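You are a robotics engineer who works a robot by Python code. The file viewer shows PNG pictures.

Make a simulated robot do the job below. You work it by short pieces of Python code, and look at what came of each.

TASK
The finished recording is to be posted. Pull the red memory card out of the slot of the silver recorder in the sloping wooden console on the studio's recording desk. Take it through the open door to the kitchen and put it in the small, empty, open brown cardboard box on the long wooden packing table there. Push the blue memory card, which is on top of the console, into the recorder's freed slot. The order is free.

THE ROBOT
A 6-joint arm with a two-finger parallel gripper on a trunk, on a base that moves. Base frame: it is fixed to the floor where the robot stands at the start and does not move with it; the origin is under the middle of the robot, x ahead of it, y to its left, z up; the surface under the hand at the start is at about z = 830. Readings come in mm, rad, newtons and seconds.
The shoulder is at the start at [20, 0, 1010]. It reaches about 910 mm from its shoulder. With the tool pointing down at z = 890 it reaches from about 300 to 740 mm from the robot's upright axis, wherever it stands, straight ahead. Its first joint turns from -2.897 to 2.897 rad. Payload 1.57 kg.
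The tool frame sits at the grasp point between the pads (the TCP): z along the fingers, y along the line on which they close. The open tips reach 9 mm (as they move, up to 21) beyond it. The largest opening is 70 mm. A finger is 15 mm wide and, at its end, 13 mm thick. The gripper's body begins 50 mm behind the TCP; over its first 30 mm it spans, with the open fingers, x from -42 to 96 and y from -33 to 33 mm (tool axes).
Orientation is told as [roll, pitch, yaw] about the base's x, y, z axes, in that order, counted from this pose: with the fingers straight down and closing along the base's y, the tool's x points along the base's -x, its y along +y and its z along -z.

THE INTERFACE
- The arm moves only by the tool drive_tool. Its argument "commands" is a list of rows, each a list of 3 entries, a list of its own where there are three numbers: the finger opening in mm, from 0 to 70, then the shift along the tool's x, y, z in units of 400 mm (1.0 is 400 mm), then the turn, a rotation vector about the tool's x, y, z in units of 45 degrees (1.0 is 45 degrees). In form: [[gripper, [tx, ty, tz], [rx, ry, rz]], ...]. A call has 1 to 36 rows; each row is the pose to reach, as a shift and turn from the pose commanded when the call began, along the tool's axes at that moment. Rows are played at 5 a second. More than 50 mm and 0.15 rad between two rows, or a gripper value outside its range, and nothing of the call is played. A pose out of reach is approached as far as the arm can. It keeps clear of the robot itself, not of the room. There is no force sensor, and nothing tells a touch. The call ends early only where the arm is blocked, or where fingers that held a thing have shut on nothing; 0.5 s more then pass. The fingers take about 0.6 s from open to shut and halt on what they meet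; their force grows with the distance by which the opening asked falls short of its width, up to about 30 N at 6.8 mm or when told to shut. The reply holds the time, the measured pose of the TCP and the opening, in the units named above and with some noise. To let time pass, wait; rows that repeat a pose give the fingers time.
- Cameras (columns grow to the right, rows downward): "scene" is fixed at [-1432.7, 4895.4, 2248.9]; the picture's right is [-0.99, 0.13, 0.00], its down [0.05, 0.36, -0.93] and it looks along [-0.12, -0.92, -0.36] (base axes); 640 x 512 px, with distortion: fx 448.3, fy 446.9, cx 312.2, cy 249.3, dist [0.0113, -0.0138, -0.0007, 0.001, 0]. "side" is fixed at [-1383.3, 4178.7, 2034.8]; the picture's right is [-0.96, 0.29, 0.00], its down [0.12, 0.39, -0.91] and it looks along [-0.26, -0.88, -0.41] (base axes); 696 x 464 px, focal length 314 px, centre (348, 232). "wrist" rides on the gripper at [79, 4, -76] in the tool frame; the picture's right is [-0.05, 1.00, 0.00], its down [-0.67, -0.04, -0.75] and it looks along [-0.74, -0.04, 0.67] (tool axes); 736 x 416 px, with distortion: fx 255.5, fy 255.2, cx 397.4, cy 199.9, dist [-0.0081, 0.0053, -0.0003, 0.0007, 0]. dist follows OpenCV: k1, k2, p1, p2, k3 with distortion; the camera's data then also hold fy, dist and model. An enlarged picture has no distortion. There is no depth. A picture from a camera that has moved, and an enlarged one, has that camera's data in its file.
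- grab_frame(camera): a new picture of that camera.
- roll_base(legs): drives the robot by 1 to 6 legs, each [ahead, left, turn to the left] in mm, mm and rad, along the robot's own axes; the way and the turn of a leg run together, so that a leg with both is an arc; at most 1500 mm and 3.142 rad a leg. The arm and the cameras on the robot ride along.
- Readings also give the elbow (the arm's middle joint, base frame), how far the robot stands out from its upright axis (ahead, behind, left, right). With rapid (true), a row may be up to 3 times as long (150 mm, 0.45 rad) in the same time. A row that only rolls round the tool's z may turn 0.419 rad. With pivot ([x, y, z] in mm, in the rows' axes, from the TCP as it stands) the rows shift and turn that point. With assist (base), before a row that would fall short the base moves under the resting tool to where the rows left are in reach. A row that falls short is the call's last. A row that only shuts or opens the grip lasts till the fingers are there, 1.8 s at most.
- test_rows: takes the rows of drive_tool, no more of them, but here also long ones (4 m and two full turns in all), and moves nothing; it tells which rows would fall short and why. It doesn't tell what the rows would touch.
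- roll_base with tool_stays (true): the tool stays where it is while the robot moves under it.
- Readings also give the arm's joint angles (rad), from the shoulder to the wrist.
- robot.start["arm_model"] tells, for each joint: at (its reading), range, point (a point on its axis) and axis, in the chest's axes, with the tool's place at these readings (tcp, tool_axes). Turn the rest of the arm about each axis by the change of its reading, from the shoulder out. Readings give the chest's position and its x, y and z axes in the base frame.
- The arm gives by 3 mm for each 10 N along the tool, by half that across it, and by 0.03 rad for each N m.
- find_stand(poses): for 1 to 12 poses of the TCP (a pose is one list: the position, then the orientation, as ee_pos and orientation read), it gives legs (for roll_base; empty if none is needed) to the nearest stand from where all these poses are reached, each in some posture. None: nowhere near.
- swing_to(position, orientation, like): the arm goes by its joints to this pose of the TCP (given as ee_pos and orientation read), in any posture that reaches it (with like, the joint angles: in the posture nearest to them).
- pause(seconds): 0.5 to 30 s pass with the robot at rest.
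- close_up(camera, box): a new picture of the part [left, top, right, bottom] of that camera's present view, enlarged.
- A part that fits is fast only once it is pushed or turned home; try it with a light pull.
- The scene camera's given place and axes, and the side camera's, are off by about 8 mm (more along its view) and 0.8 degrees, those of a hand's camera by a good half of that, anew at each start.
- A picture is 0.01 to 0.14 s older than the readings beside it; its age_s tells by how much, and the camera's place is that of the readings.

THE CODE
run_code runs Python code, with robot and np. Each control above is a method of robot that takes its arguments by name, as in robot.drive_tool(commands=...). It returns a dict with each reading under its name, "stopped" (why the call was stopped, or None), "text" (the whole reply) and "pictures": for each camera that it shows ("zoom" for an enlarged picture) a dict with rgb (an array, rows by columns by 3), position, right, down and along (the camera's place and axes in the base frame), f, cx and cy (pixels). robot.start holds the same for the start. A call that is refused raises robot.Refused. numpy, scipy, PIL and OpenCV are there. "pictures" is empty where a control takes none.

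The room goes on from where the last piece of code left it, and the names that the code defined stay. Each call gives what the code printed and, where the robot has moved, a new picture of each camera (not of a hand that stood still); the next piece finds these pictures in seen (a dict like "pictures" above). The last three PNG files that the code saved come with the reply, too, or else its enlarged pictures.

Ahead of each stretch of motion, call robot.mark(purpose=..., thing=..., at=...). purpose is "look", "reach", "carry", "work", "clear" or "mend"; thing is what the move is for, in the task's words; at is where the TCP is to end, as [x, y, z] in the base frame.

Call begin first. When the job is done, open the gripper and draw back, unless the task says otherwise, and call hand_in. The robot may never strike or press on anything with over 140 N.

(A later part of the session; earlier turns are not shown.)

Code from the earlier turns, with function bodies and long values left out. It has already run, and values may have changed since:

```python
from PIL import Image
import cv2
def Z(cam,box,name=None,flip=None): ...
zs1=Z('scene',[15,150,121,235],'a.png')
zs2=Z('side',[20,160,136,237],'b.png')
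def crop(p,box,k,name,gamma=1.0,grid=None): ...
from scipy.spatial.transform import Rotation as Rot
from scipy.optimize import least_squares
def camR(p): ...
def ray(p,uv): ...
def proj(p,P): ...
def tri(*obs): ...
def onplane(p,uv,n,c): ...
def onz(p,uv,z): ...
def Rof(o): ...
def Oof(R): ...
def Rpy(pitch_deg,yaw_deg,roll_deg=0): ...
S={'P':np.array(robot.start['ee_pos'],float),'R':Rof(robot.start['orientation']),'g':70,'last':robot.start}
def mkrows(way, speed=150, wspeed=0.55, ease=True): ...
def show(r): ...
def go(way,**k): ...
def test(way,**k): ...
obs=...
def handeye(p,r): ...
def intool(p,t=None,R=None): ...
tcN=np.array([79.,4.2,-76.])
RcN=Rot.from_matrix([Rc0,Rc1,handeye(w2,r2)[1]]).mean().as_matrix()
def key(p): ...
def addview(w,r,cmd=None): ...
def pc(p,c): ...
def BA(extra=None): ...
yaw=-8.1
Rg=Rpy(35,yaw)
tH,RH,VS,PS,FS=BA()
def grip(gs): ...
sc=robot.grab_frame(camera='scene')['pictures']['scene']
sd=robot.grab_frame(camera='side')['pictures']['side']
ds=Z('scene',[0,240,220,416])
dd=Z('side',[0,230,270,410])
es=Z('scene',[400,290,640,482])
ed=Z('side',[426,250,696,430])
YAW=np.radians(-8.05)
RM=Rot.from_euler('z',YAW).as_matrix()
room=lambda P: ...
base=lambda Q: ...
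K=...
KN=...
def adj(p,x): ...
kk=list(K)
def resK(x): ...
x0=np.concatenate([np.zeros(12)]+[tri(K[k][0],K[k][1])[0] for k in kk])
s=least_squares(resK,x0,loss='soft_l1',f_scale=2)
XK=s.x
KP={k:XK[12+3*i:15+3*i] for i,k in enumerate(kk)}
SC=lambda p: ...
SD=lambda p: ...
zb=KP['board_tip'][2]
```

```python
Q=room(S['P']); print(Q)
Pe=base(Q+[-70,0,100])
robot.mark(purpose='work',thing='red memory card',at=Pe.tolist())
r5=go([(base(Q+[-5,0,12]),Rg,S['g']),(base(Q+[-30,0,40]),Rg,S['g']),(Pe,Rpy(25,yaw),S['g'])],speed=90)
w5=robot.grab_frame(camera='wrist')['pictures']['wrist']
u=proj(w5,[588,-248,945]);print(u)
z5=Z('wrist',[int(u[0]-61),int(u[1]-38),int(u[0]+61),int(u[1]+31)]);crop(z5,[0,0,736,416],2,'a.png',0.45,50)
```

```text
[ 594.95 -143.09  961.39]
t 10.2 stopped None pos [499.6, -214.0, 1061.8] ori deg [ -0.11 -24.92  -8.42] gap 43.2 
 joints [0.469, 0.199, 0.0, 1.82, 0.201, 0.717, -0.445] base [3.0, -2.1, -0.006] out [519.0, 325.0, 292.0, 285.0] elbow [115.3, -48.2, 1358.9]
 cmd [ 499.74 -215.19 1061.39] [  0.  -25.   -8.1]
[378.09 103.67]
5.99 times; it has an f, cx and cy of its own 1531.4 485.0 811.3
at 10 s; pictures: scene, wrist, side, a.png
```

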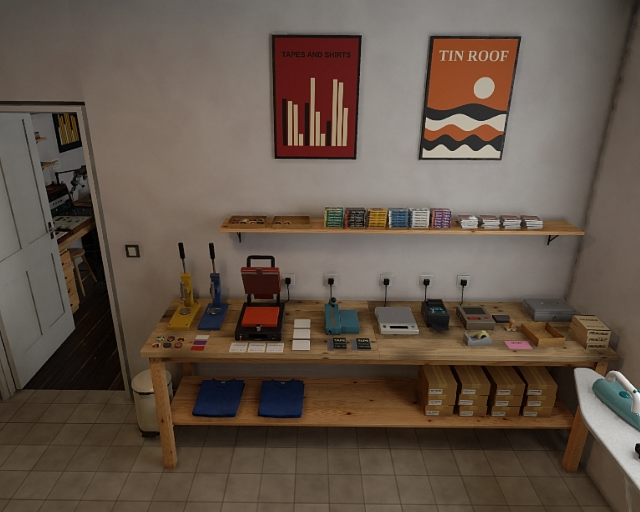

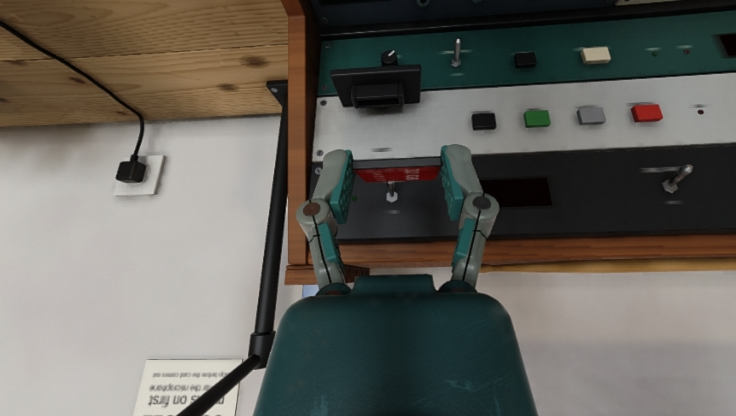

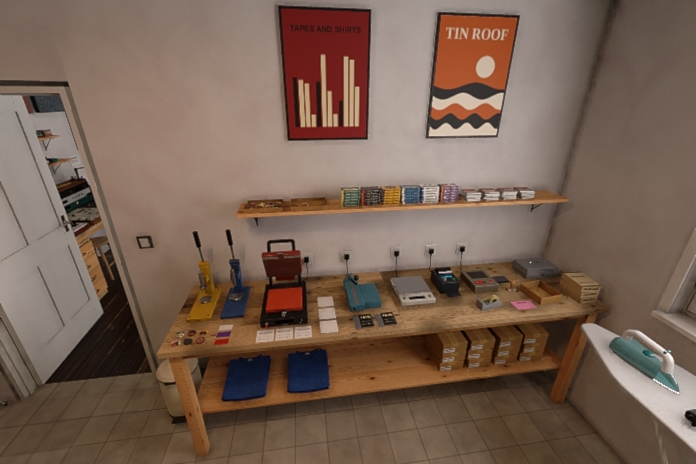

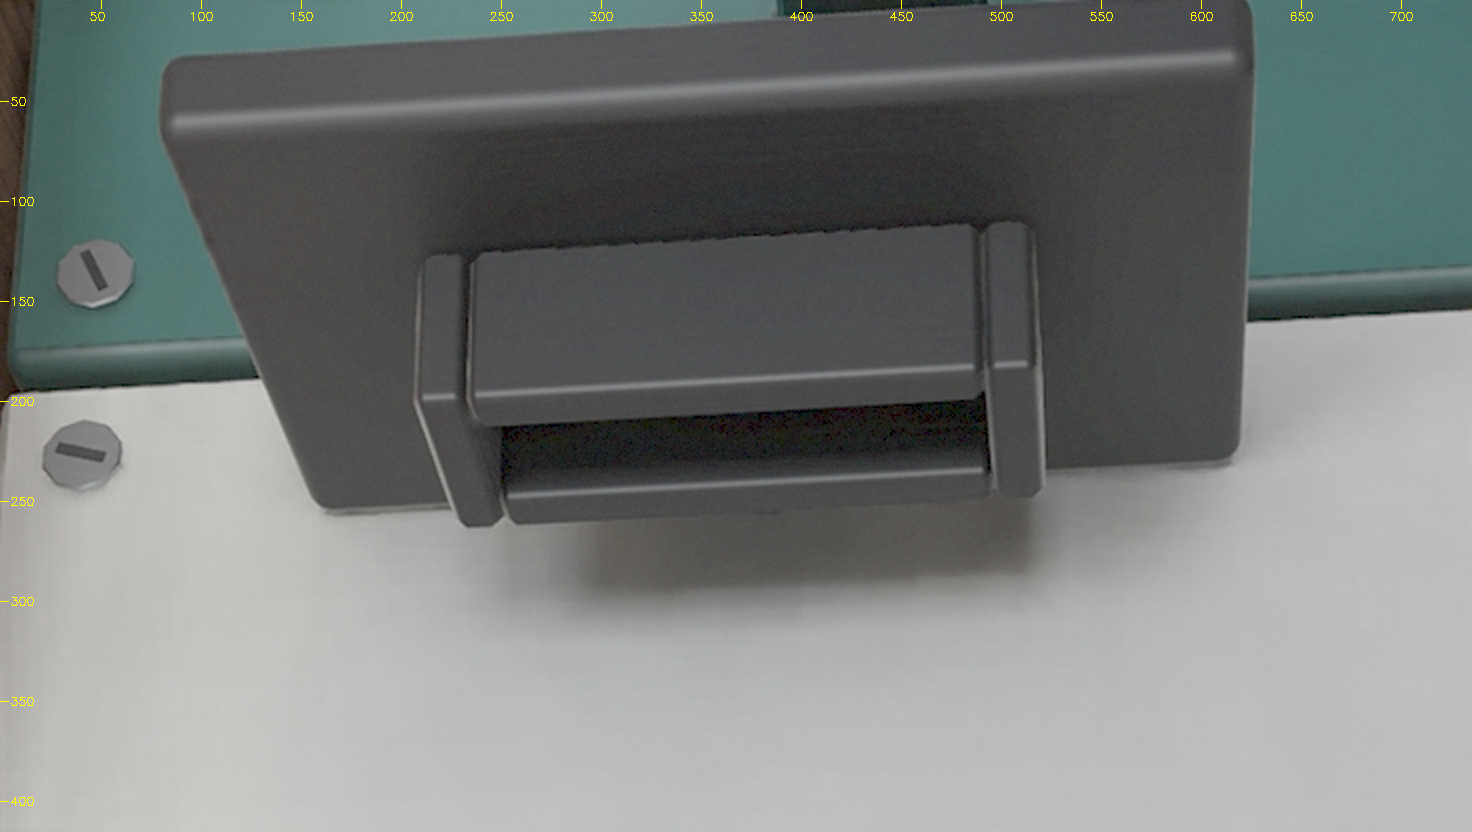

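```python
addview(w5,r5)
z5b=Z('wrist',[300,140,422,209])
for k,o in {'scr_gu':(z5,(46.7,134.8)),'scr_sl':(z5,(40.3,226)),'sock_j_m':(z5,(235,129)),'sock_j_p':(z5,(490,114.5)),'sock_top_mo':(z5,(208,200)),'sock_top_mp':(z5,(230,263.5))}.items(): obs[k].append(o)
tH,RH,VS,PS,FS=BA()
def fit(p,pose=None):
    P,Rt=VS[key(p)] if pose is None else pose
    q=dict(p);q['position']=P+Rt@tH;q['right'],q['down'],q['along']=(Rt@RH).T;return q
def cal(p):
    Rp=camR(p)@RcN.T; return fit(p,(p['position']-Rp@tcN,Rp))
for k in PS: print(k,room(PS[k]))
for uv in ((208,200),(519,182),(230,263.5),(522,247.5),(239,212.5),(491,199),(251,247),(494,234)): print(uv,room(onz(fit(z5),uv,946.7)))
Pc=np.array([310,120,1200.]); Rc_=Rpy(0,120)
way=[((400,-120,1150),Rpy(12,25),S['g']),(Pc,Rc_,S['g'])]
t=test(way,speed=180,wspeed=0.62)
if 'every row' in t['text']:
    robot.mark(purpose='carry',thing='red memory card',at=Pc.tolist())
    r6=go(way,speed=180,wspeed=0.62)
    w6=robot.grab_frame(camera='wrist')['pictures']['wrist']
    def up(p,name,gamma=0.6,k=2):
        im=(np.clip(p['rgb'][::-1,::-1]/255.,0,1)**gamma*255).astype(np.uint8)
        Image.fromarray(cv2.resize(im,None,fx=k,fy=k,interpolation=cv2.INTER_CUBIC)).save(name)
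    up(w6,'a.png')
```

```text
view [array([ 499.38, -214.52, 1062.  ]), array([ 499.6, -214. , 1061.8])] [ -0.28 -24.87  -8.32] [ -0.11 -24.92  -8.42]
6.02 times; it has an f, cx and cy of its own 1537.1 587.5 361.1
cost 14.855972242834582 102 handeye [ 2.54  0.51 -3.03] [-0.68 -0.02  0.12]
 view (np.float64(299.3), np.float64(-126.9), np.float64(1367.3)) [ 0.21 -0.23  0.12] [-0.04 -0.04  0.01]
 view (np.float64(362.7), np.float64(-182.7), np.float64(1098.9)) [-0.14 -0.38 -0.13] [ 0.   -0.01  0.01]
 view (np.float64(431.7), np.float64(-195.9), np.float64(1012.1)) [-0.1   0.45  0.02] [0.02 0.01 0.  ]
 view (np.float64(461.4), np.float64(-205.0), np.float64(980.7)) [-0.18  0.44 -0.19] [-0.05  0.02 -0.05]
 view (np.float64(397.5), np.float64(-195.0), np.float64(1097.7)) [ 0.22 -0.26  0.18] [-0.   -0.01 -0.01]
c_mo [ 599.19 -162.35  951.77]
c_po [ 599.05 -120.51  951.82]
c_pp [ 633.96 -120.48  952.02]
c_mp [ 633.9  -162.25  951.97]
scr_gu [ 639.6  -222.99  906.67]
scr_sl [ 639.84 -223.16  925.42]
scr_su [ 639.78 -223.25  983.34]
scr_bl [ 639.79 -223.38 1002.29]
tog [ 619.21 -152.98 1021.02]
sock_top_mo [ 609.17 -185.92  946.37]
sock_top_mp [ 624.22 -185.77  946.66]
sock_bot_mo [ 609.36 -186.07  933.19]
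plate_top_mo [ 595.87 -201.55  932.31]
plate_top_po [ 596.53 -123.88  931.54]
CARD [ 640.57 -161.86  982.83]
led [ 640.33 -188.06 1031.28]
nut [ 637.94 -152.92 1036.83]
sock_bot_po [ 609.66 -139.56  933.07]
sock_j_m [ 609.39 -182.19  933.94]
sock_j_p [ 609.61 -143.45  933.81]
(208, 200) [ 608.96 -185.86  946.7 ]
(519, 182) [ 608.88 -139.39  946.7 ]
(230, 263.5) [ 624.2  -185.88  946.7 ]
(522, 247.5) [ 624.19 -139.46  946.7 ]
(239, 212.5) [ 612.15 -181.87  946.7 ]
(491, 199) [ 612.31 -143.71  946.7 ]
(251, 247) [ 620.41 -181.73  946.7 ]
(494, 234) [ 620.51 -143.68  946.7 ]
23 every row is in reach
t 16.0 stopped None pos [311.0, 120.4, 1201.3] ori deg [  0.11  -0.17 119.75] gap 43.2 
 joints [-0.387, -0.229, 0.0, 1.841, 0.003, 1.531, -1.703] base [3.0, -2.1, -0.006] out [369.0, 326.0, 293.0, 285.0] elbow [-21.8, -16.4, 1370.7]
 cmd [ 310.  120. 1200.] [  0.   0. 120.]
at 16 s; pictures: scene, wrist, side, a.png
```

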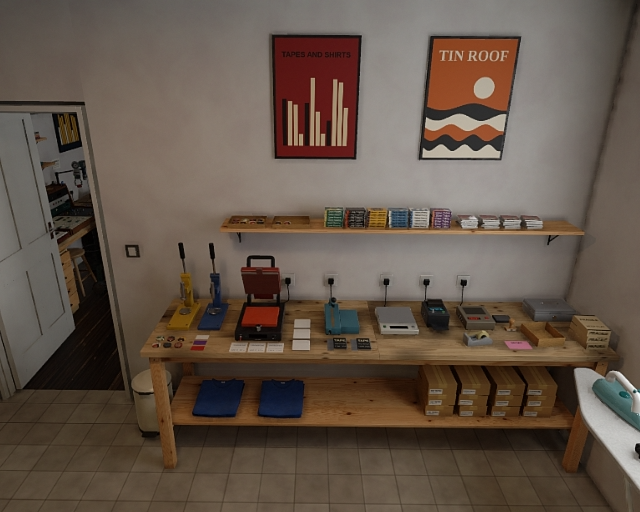

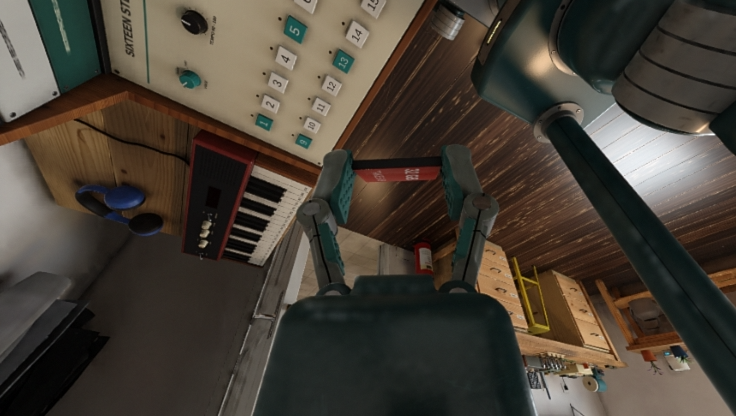

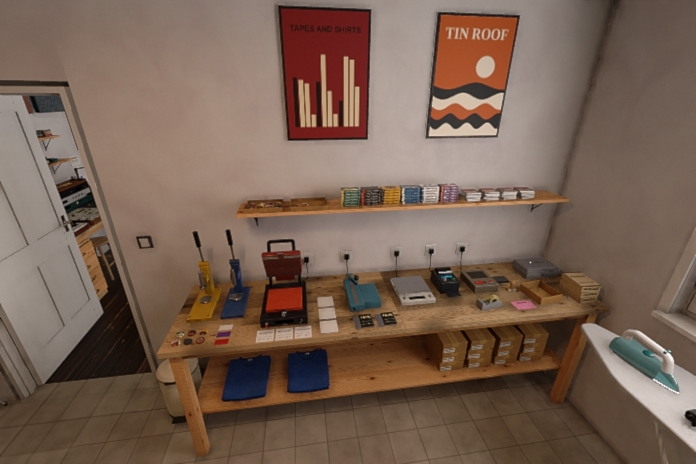

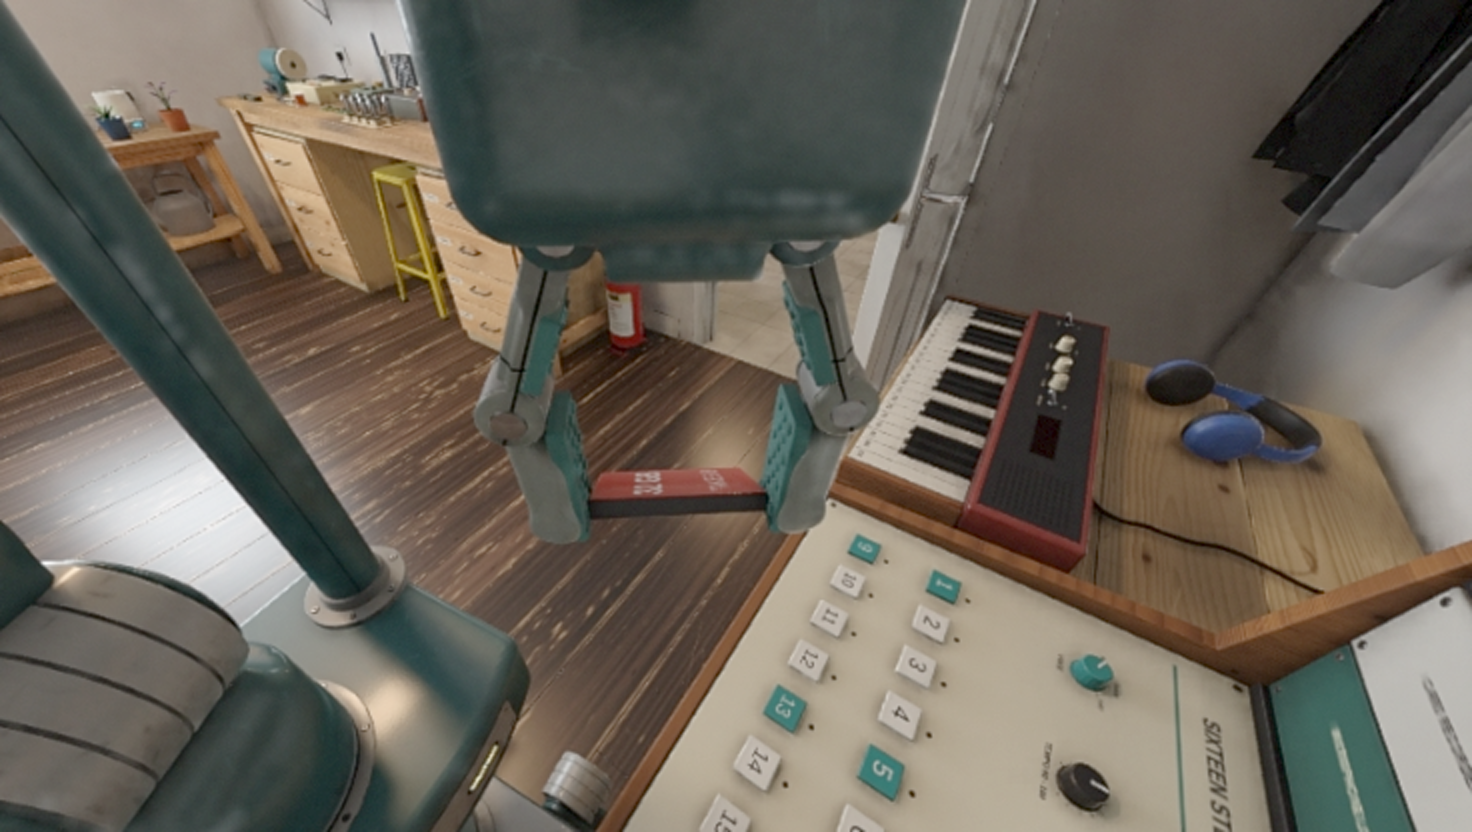

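```python
def topdown(p,ar,br,z=0,s=4,gamma=0.6):
    A,B=np.meshgrid(np.arange(ar[0],ar[1],s),np.arange(br[1],br[0],-s))
    P=np.stack([A,B,np.full_like(A,z)],-1).reshape(-1,3).astype(float)@RM.T
    c=(P-p['position'])@camR(p); x=c[:,0]/c[:,2];y=c[:,1]/c[:,2];ok=(c[:,2]>1)&(abs(x)<1.7)&(abs(y)<1)
    if 'dist' in p:
        k1,k2,p1,p2,_=p['dist'];r2=x*x+y*y;d=1+k1*r2+k2*r2*r2
        x,y=x*d+2*p1*x*y+p2*(r2+2*x*x),y*d+p1*(r2+2*y*y)+2*p2*x*y
    u=np.where(ok,p['cx']+p['f']*x,-9).reshape(A.shape).astype(np.float32);v=np.where(ok,p['cy']+p.get('fy',p['f'])*y,-9).reshape(A.shape).astype(np.float32)
    im=cv2.remap(p['rgb'],u,v,cv2.INTER_LINEAR); im=((im/255.)**gamma*255).astype(np.uint8)
    px=lambda a,b:(int((a-ar[0])/s),int((br[1]-b)/s))
    g=int(125*s) if s>=2 else int(100*s)
    for a in range(int(np.ceil(ar[0]/g))*g,int(ar[1]),g): cv2.line(im,px(a,br[0]),px(a,br[1]),(90,90,0),1);cv2.putText(im,str(a),(px(a,0)[0]+2,12),0,0.45,(255,255,0),1)
    for b in range(int(np.ceil(br[0]/g))*g,int(br[1]),g): cv2.line(im,px(ar[0],b),px(ar[1],b),(90,90,0),1);cv2.putText(im,str(b),(2,px(0,b)[1]-2),0,0.45,(255,255,0),1)
    return im,px
def foot(im,px,a,b,h,col=(0,255,0)):
    c,s_=np.cos(h),np.sin(h)
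    cv2.polylines(im,[np.array([px(a+c*x-s_*y,b+s_*x+c*y) for x,y in ((330,293),(330,-285),(-326,-285),(-326,293))])],True,col,1)
def arc(p,leg,t=1):
    dx,dy,w=np.array(leg)*t
    if abs(w)>1e-6: dx,dy=(np.sin(w)*dx-(1-np.cos(w))*dy)/w,((1-np.cos(w))*dx+np.sin(w)*dy)/w
    c,s_=np.cos(p[2]),np.sin(p[2]);return np.array([p[0]+c*dx-s_*dy,p[1]+s_*dx+c*dy,p[2]+w])
def legto(p,q):
    w=(q[2]-p[2]+np.pi)%(2*np.pi)-np.pi;c,s_=np.cos(p[2]),np.sin(p[2]);d=np.array([[c,s_],[-s_,c]])@(np.array(q[:2])-p[:2])
    if abs(w)>1e-6: d=np.linalg.solve(np.array([[np.sin(w),-(1-np.cos(w))],[1-np.cos(w),np.sin(w)]])/w,d)
    return [float(d[0]),float(d[1]),float(w)]
def where():
    x,y,h=S['last']['robot x, y, heading'];q=room([x,y,0]);return np.array([q[0],q[1],h-YAW])
def plan(ws):
    p=where();L=[]
    for w in ws:
        q=np.array([w[0],w[1],np.radians(w[2])]);L.append(legto(p,q));p=q
    return L
def drawlegs(im,px,L):
    p=where();foot(im,px,*p,col=(255,0,0))
    for l in L:
        for t in (.25,.5,.75,1): foot(im,px,*arc(p,l,t))
        p=arc(p,l)
im,px=topdown(cal(w6),(-2500,1000),(-700,3300))
L=plan([(-200,60,8),(-323,500,90)]);print(L);drawlegs(im,px,L)
for P in ((299,587),(366,341),(126,1008),(96,1882),(-743,1993),(-743,1880)): cv2.circle(im,px(*P),4,(255,0,255),-1)
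Image.fromarray(im).save('a.png')
```

```text
[[-192.9336957657138, 88.85385804645725, 0.005127335374002673], [274.1850481793346, 416.10932044605266, 1.43116998663535]]
at 16 s; pictures: a.png
```

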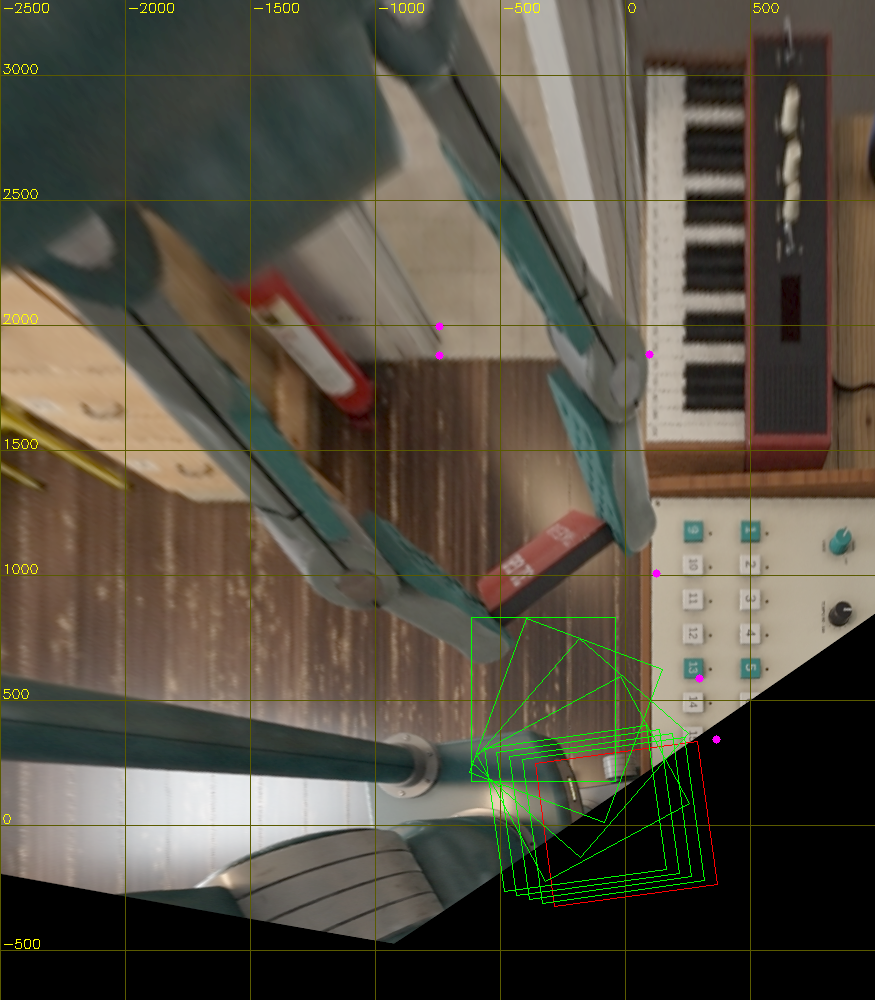

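```python
z6=Z('wrist',[240,215,420,317]);up(z6,'a.png',0.8)
im,px=topdown(cal(z6),(-2000,500),(1500,4500),s=4,gamma=0.8);Image.fromarray(im).save('b.png')
zl=Z('scene',[0,340,160,512]);zl2=Z('side',[0,330,200,464]);crop(zl2,[0,0,696,464],1,'c.png',0.6)
```

```text
4.05 times; it has an f, cx and cy of its own 1035.4 642.5 -61.4
2.95 times; it has an f, cx and cy of its own 1322.8 984.1 -268.5
3.46 times; it has an f, cx and cy of its own 1088.3 1205.0 -339.3
at 16 s; pictures: a.png, b.png, c.png
```

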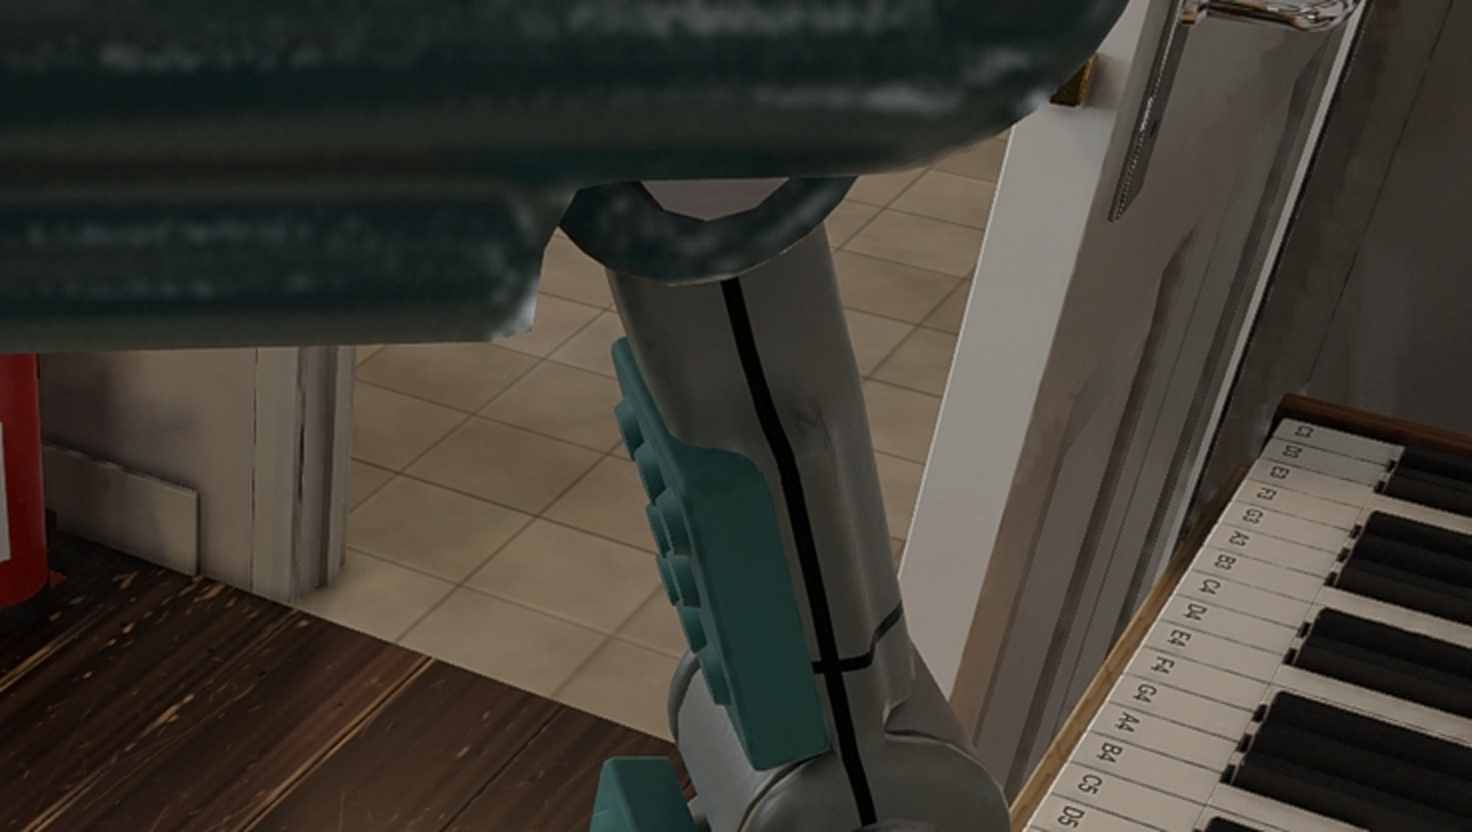

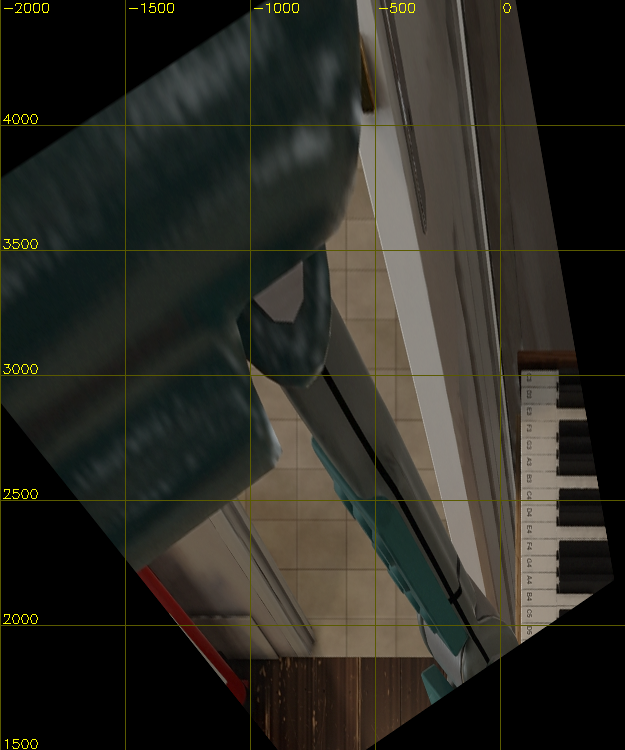

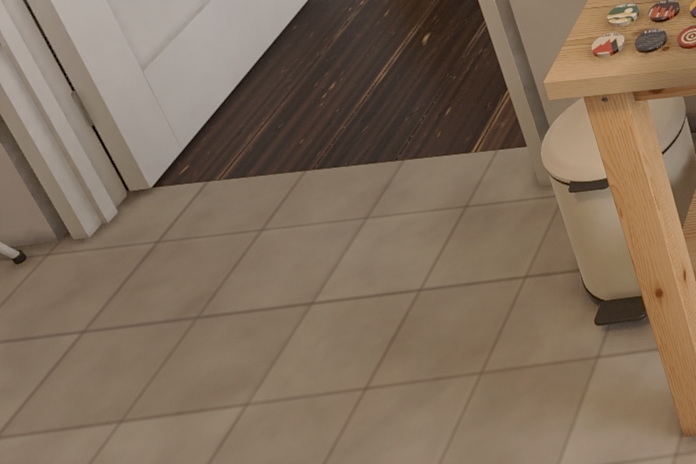

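```python
def where():
    r=S['last'];c=r['chest position'];x,y,h=r['robot x, y, heading'];ax=np.array(r['chest axes'])
    h2=np.arctan2(ax[0][1],ax[0][0]);
    if abs((h2-h+np.pi)%(2*np.pi)-np.pi)>0.1: h2=h
    q=room([c[0],c[1],0]);return np.array([q[0],q[1],h2-YAW])
def roll(ws,purpose,thing):
    L=plan(ws);p=where();e=ws[-1]
    d=room(S['P'])-[p[0],p[1],0];d=Rot.from_euler('z',np.radians(e[2])-p[2]).apply(d)+[e[0],e[1],0]
    robot.mark(purpose=purpose,thing=thing,at=base(d).tolist());print(np.array(L))
    r=robot.roll_base(legs=L);S['last']=r;S['P']=np.array(r['ee_pos'],float);S['R']=Rof(r['orientation']);show(r)
    if r['stopped']: print(r['text'])
    p=where();print('room',p[:2],np.degrees(p[2]),r['chest position'],r['chest axes']);return r
r7=roll([(-340,120,25),(-325,650,90)],'carry','red memory card')
w7=robot.grab_frame(camera='wrist')['pictures']['wrist'];up(w7,'a.png')
```

```text
[[-293.81  211.14    0.3 ]
 [ 480.41  287.28    1.13]]
t 21.3 stopped None pos [-314.0, 1005.6, 1202.0] ori deg [  -0.17    0.17 -157.62] gap 43.2 
 joints [-0.387, -0.234, 0.0, 1.848, 0.0, 1.525, -1.703] base [-237.5, 682.7, 1.443] out [368.0, 369.0, 336.0, 319.0] elbow [-220.4, 655.1, 1370.0]
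room [-329.28  642.92] 90.6094524883861 [-236.0, 682.7, 1008.0] [[0.1295, 0.9916, -0.0005], [-0.9916, 0.1295, -0.0012], [-0.0012, 0.0006, 1.0]]
at 21 s; pictures: scene, wrist, side, a.png
```

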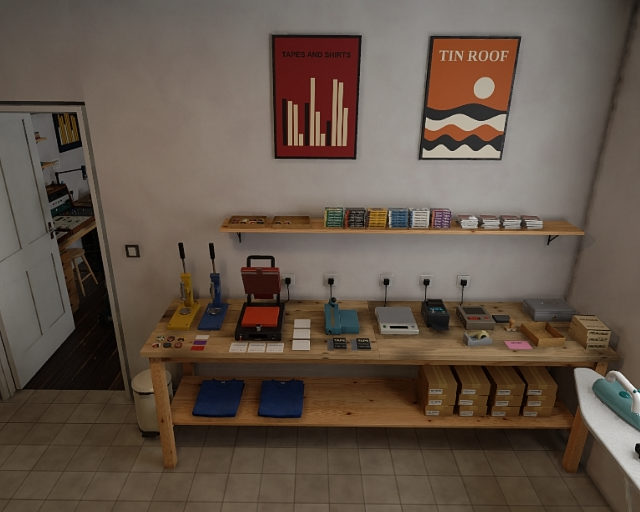

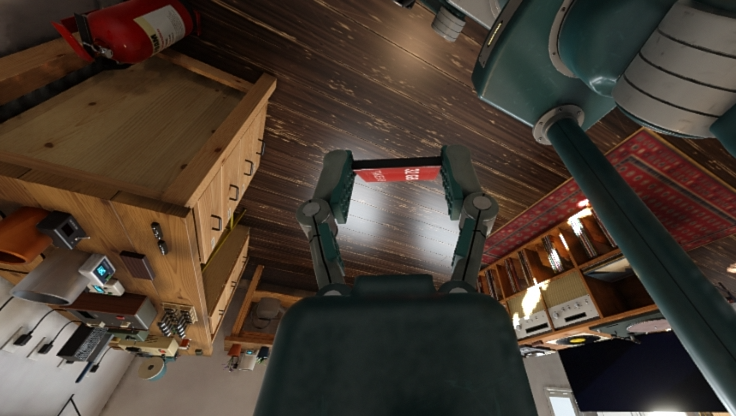

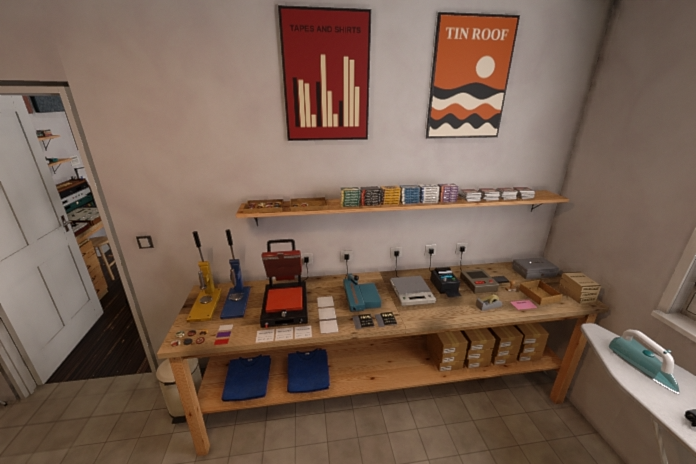

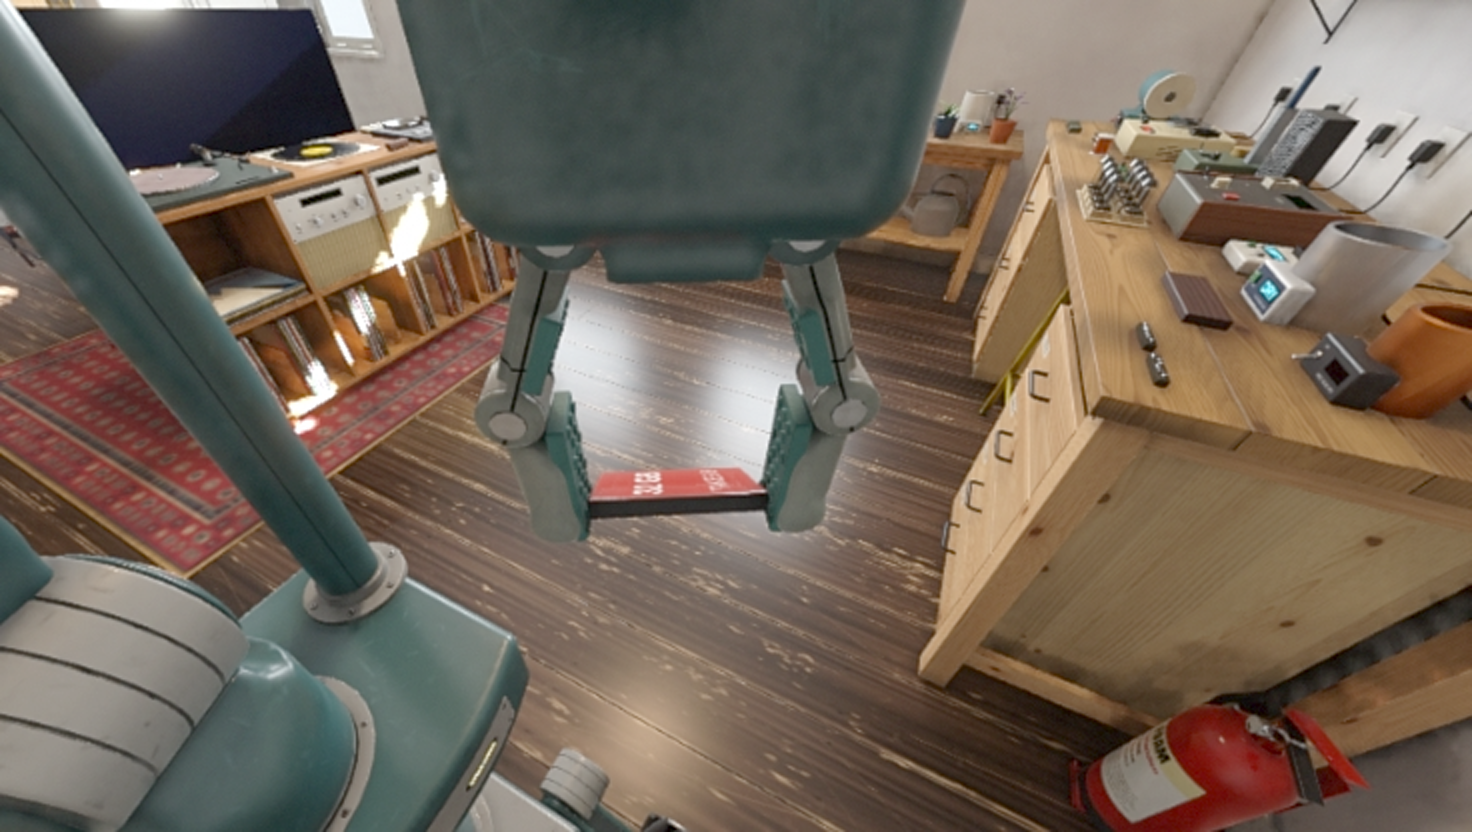

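```python
def relpose(x,y,z,pitch,yw):
    p=where();c,s_=np.cos(p[2]),np.sin(p[2]);return base([p[0]+c*x-s_*y,p[1]+s_*x+c*y,z]),Rpy(pitch,np.degrees(p[2]+YAW)+yw)
P,R=relpose(345,130,1180,15,40)
robot.mark(purpose='carry',thing='red memory card',at=P.tolist())
r8=go([(P,R,S['g'])],wspeed=0.62)
w8=robot.grab_frame(camera='wrist')['pictures']['wrist'];up(w8,'a.png')
z8=Z('wrist',[0,100,400,326]);up(z8,'b.png')
im,px=topdown(cal(z8),(-2000,1000),(1000,4500),s=4,gamma=0.7)
L=plan([(-322,1700,90),(-322,2450,90),(-1000,3060,180)]);drawlegs(im,px,L)
for P in ((299,587),(366,341),(126,1008),(96,1882),(-743,1993),(-743,1880),(-1186,2626)): cv2.circle(im,px(*P),4,(255,0,255),-1)
Image.fromarray(im).save('c.png')
```

```text
t 24.4 stopped None pos [-322.8, 1041.3, 1179.3] ori deg [  0.23 -15.07 122.67] gap 43.2 
 joints [-0.326, -0.26, 0.0, 1.951, 0.105, 1.208, -0.398] base [-237.9, 682.9, 1.441] out [376.0, 369.0, 336.0, 319.0] elbow [-222.6, 643.7, 1367.5]
 cmd [-320.23 1041.63 1180.  ] [  0.   -15.   122.56]
1.83 times; it has an f, cx and cy of its own 467.8 723.3 183.6
at 24 s; pictures: scene, wrist, side, a.png, b.png, c.png
```

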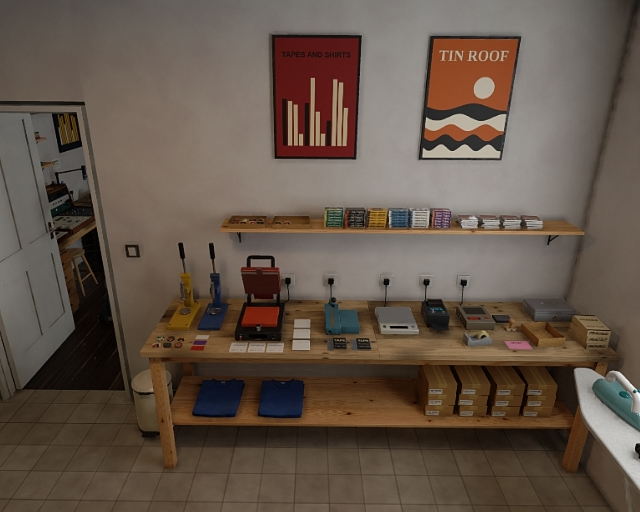

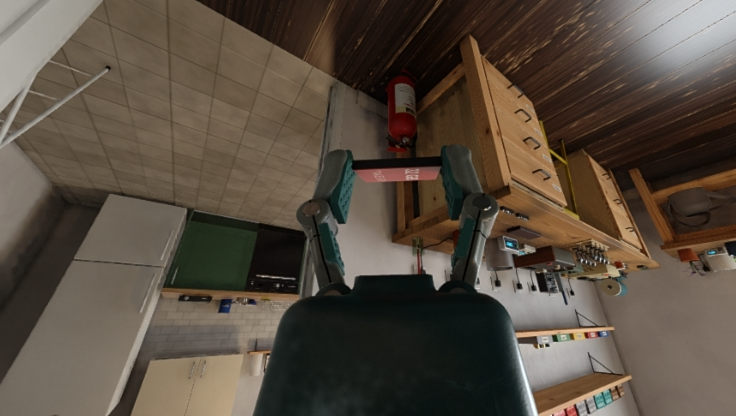

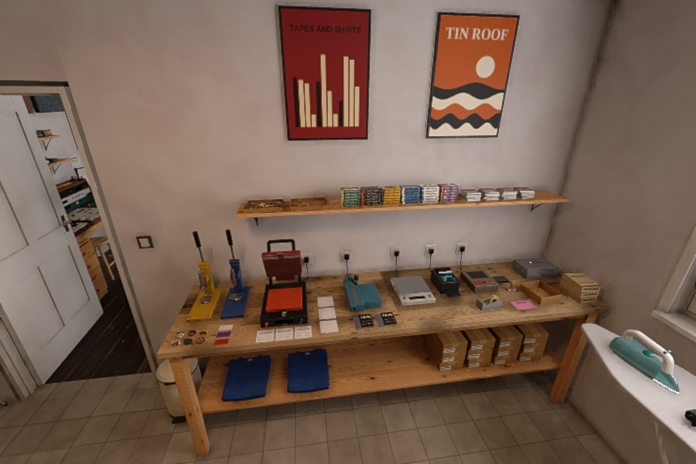

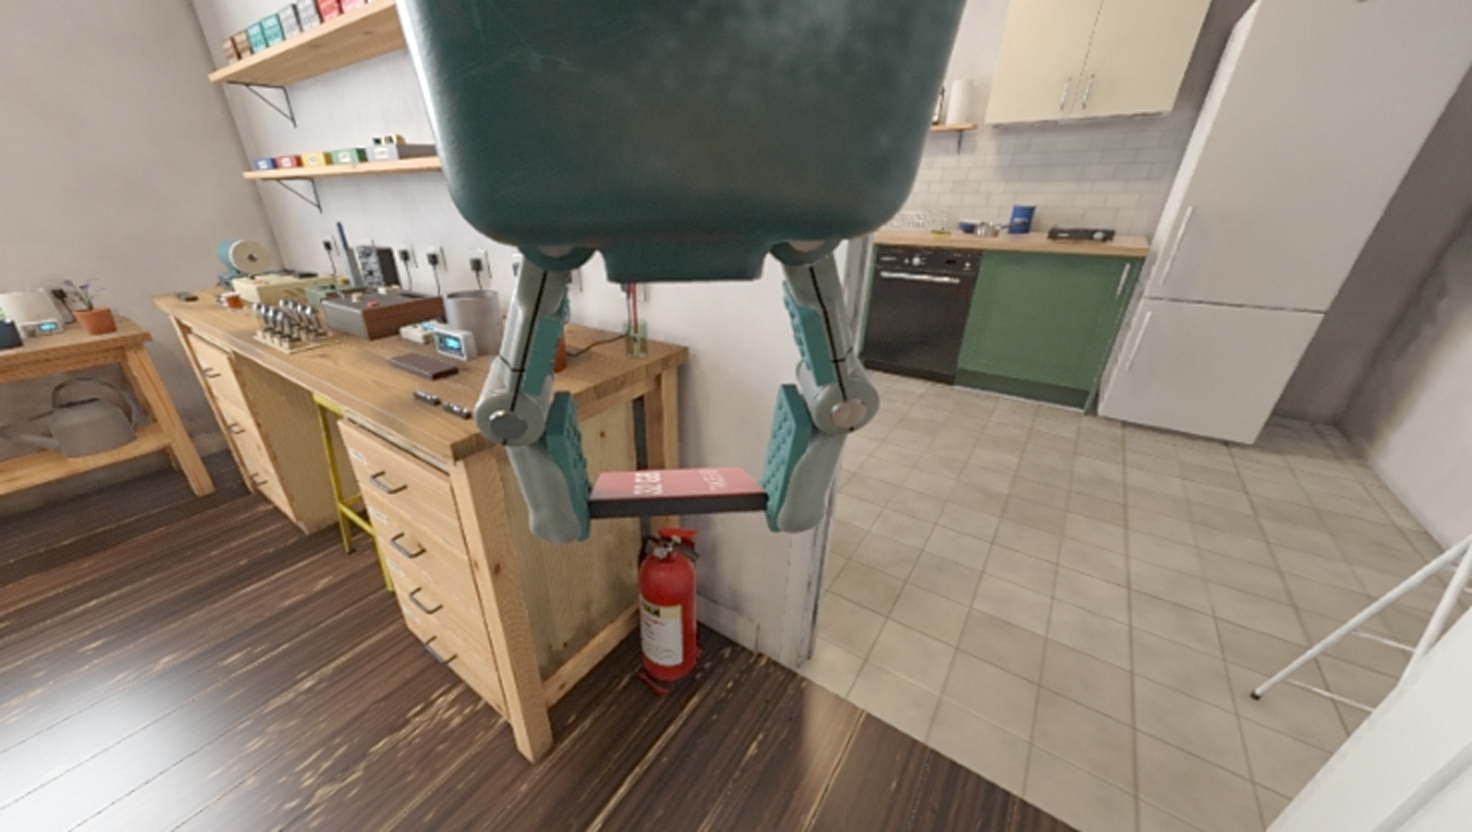

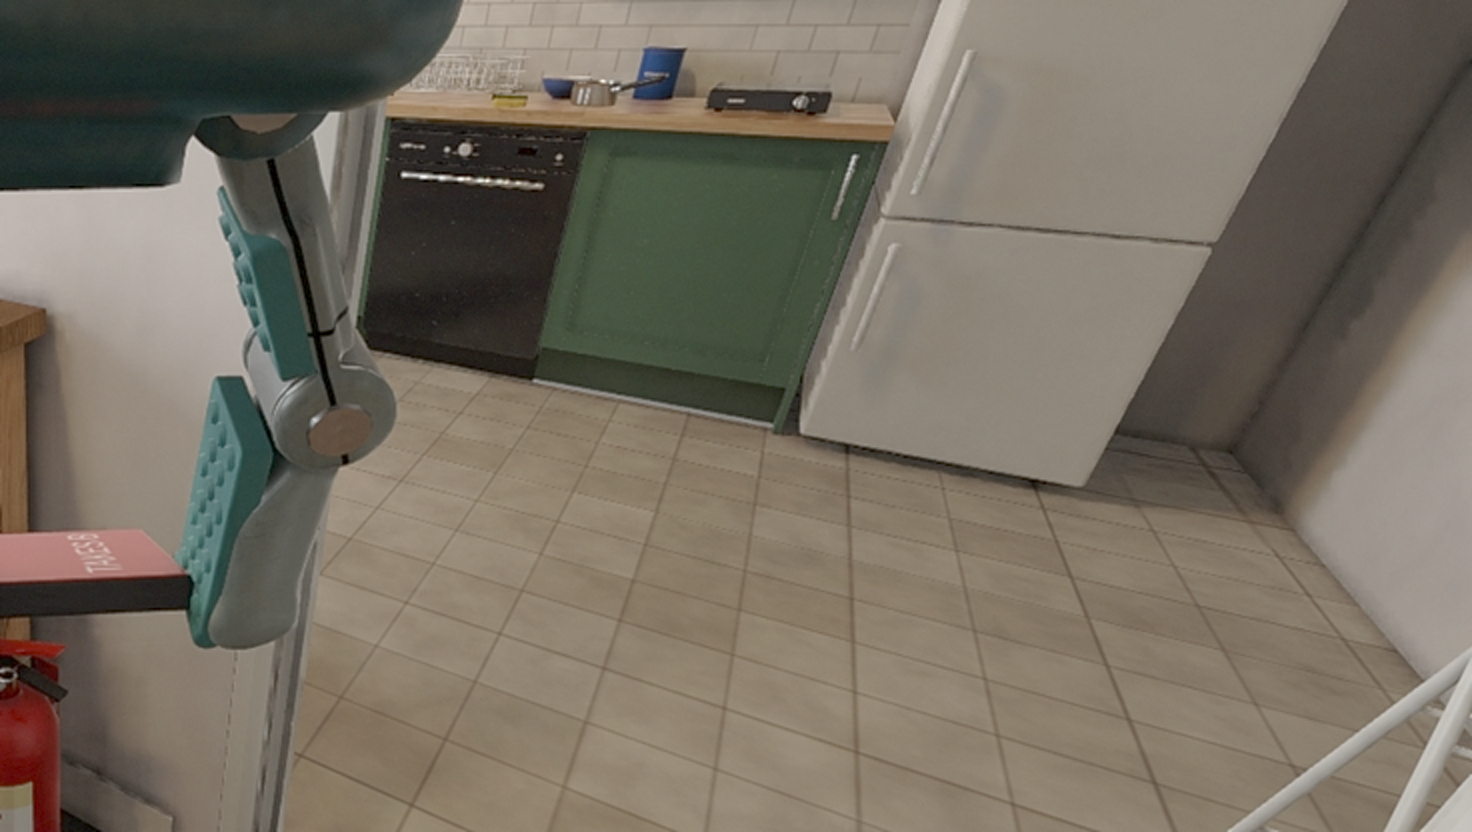

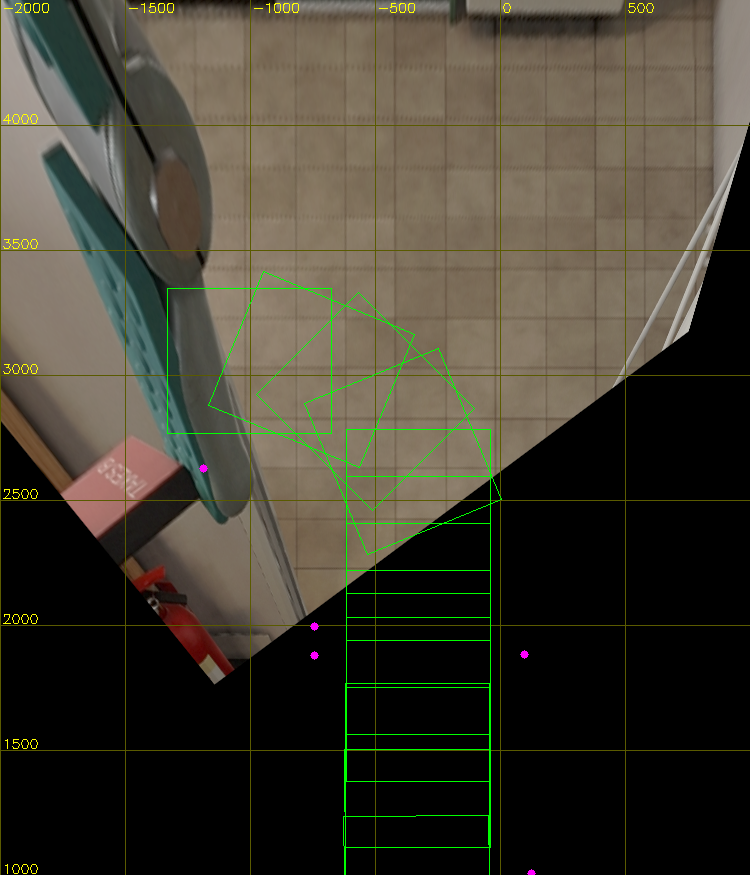

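```python
print(room(onz(cal(w8),(108,68),0)),room(onz(cal(w8),(336,80),0)),room(onz(cal(w8),(104,1),0)))
r9=roll([(-320,1550,90),(-320,2450,90),(-950,3080,180)],'carry','red memory card')
w9=robot.grab_frame(camera='wrist')['pictures']['wrist'];up(w9,'a.png')
z9=Z('wrist',[40,130,340,300]);up(z9,'b.png')
im,px=topdown(cal(w9),(-4000,-500),(1900,4500),s=4,gamma=0.7)
L=plan([(-1900,3030,180),(-2800,3020,180)]);drawlegs(im,px,L)
for P in ((-1186,2626),(-3736,2628),(-3403,2451),(-3381,2791),(-3316,2938),(-3254,3093),(-3241,3236)): cv2.circle(im,px(*P),4,(255,0,255),-1)
Image.fromarray(im).save('c.png')
```

```text
[ 230.79 2529.22    0.  ] [-751.24 1884.      0.  ] [ 183.53 2111.09    0.  ]
[[906.92 -13.97  -0.01]
 [900.     0.     0.  ]
 [989.6    0.     1.57]]
t 38.2 stopped None pos [-846.0, 3108.0, 1179.0] ori deg [   0.34  -15.13 -148.51] gap 43.2 
 joints [-0.326, -0.26, 0.0, 1.951, 0.105, 1.208, -0.4] base [-485.3, 3182.1, 2.986] out [376.0, 361.0, 318.0, 328.0] elbow [-450.5, 3195.3, 1371.5]
room [-926.85 3083.59] 179.34217053487868 [-485.9, 3183.0, 1008.8] [[-0.9885, 0.1514, -0.0005], [-0.1514, -0.9885, -0.0009], [-0.0006, -0.0008, 1.0]]
2.43 times; it has an f, cx and cy of its own 622.1 872.3 170.8
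at 38 s; pictures: scene, wrist, side, a.png, b.png, c.png
```

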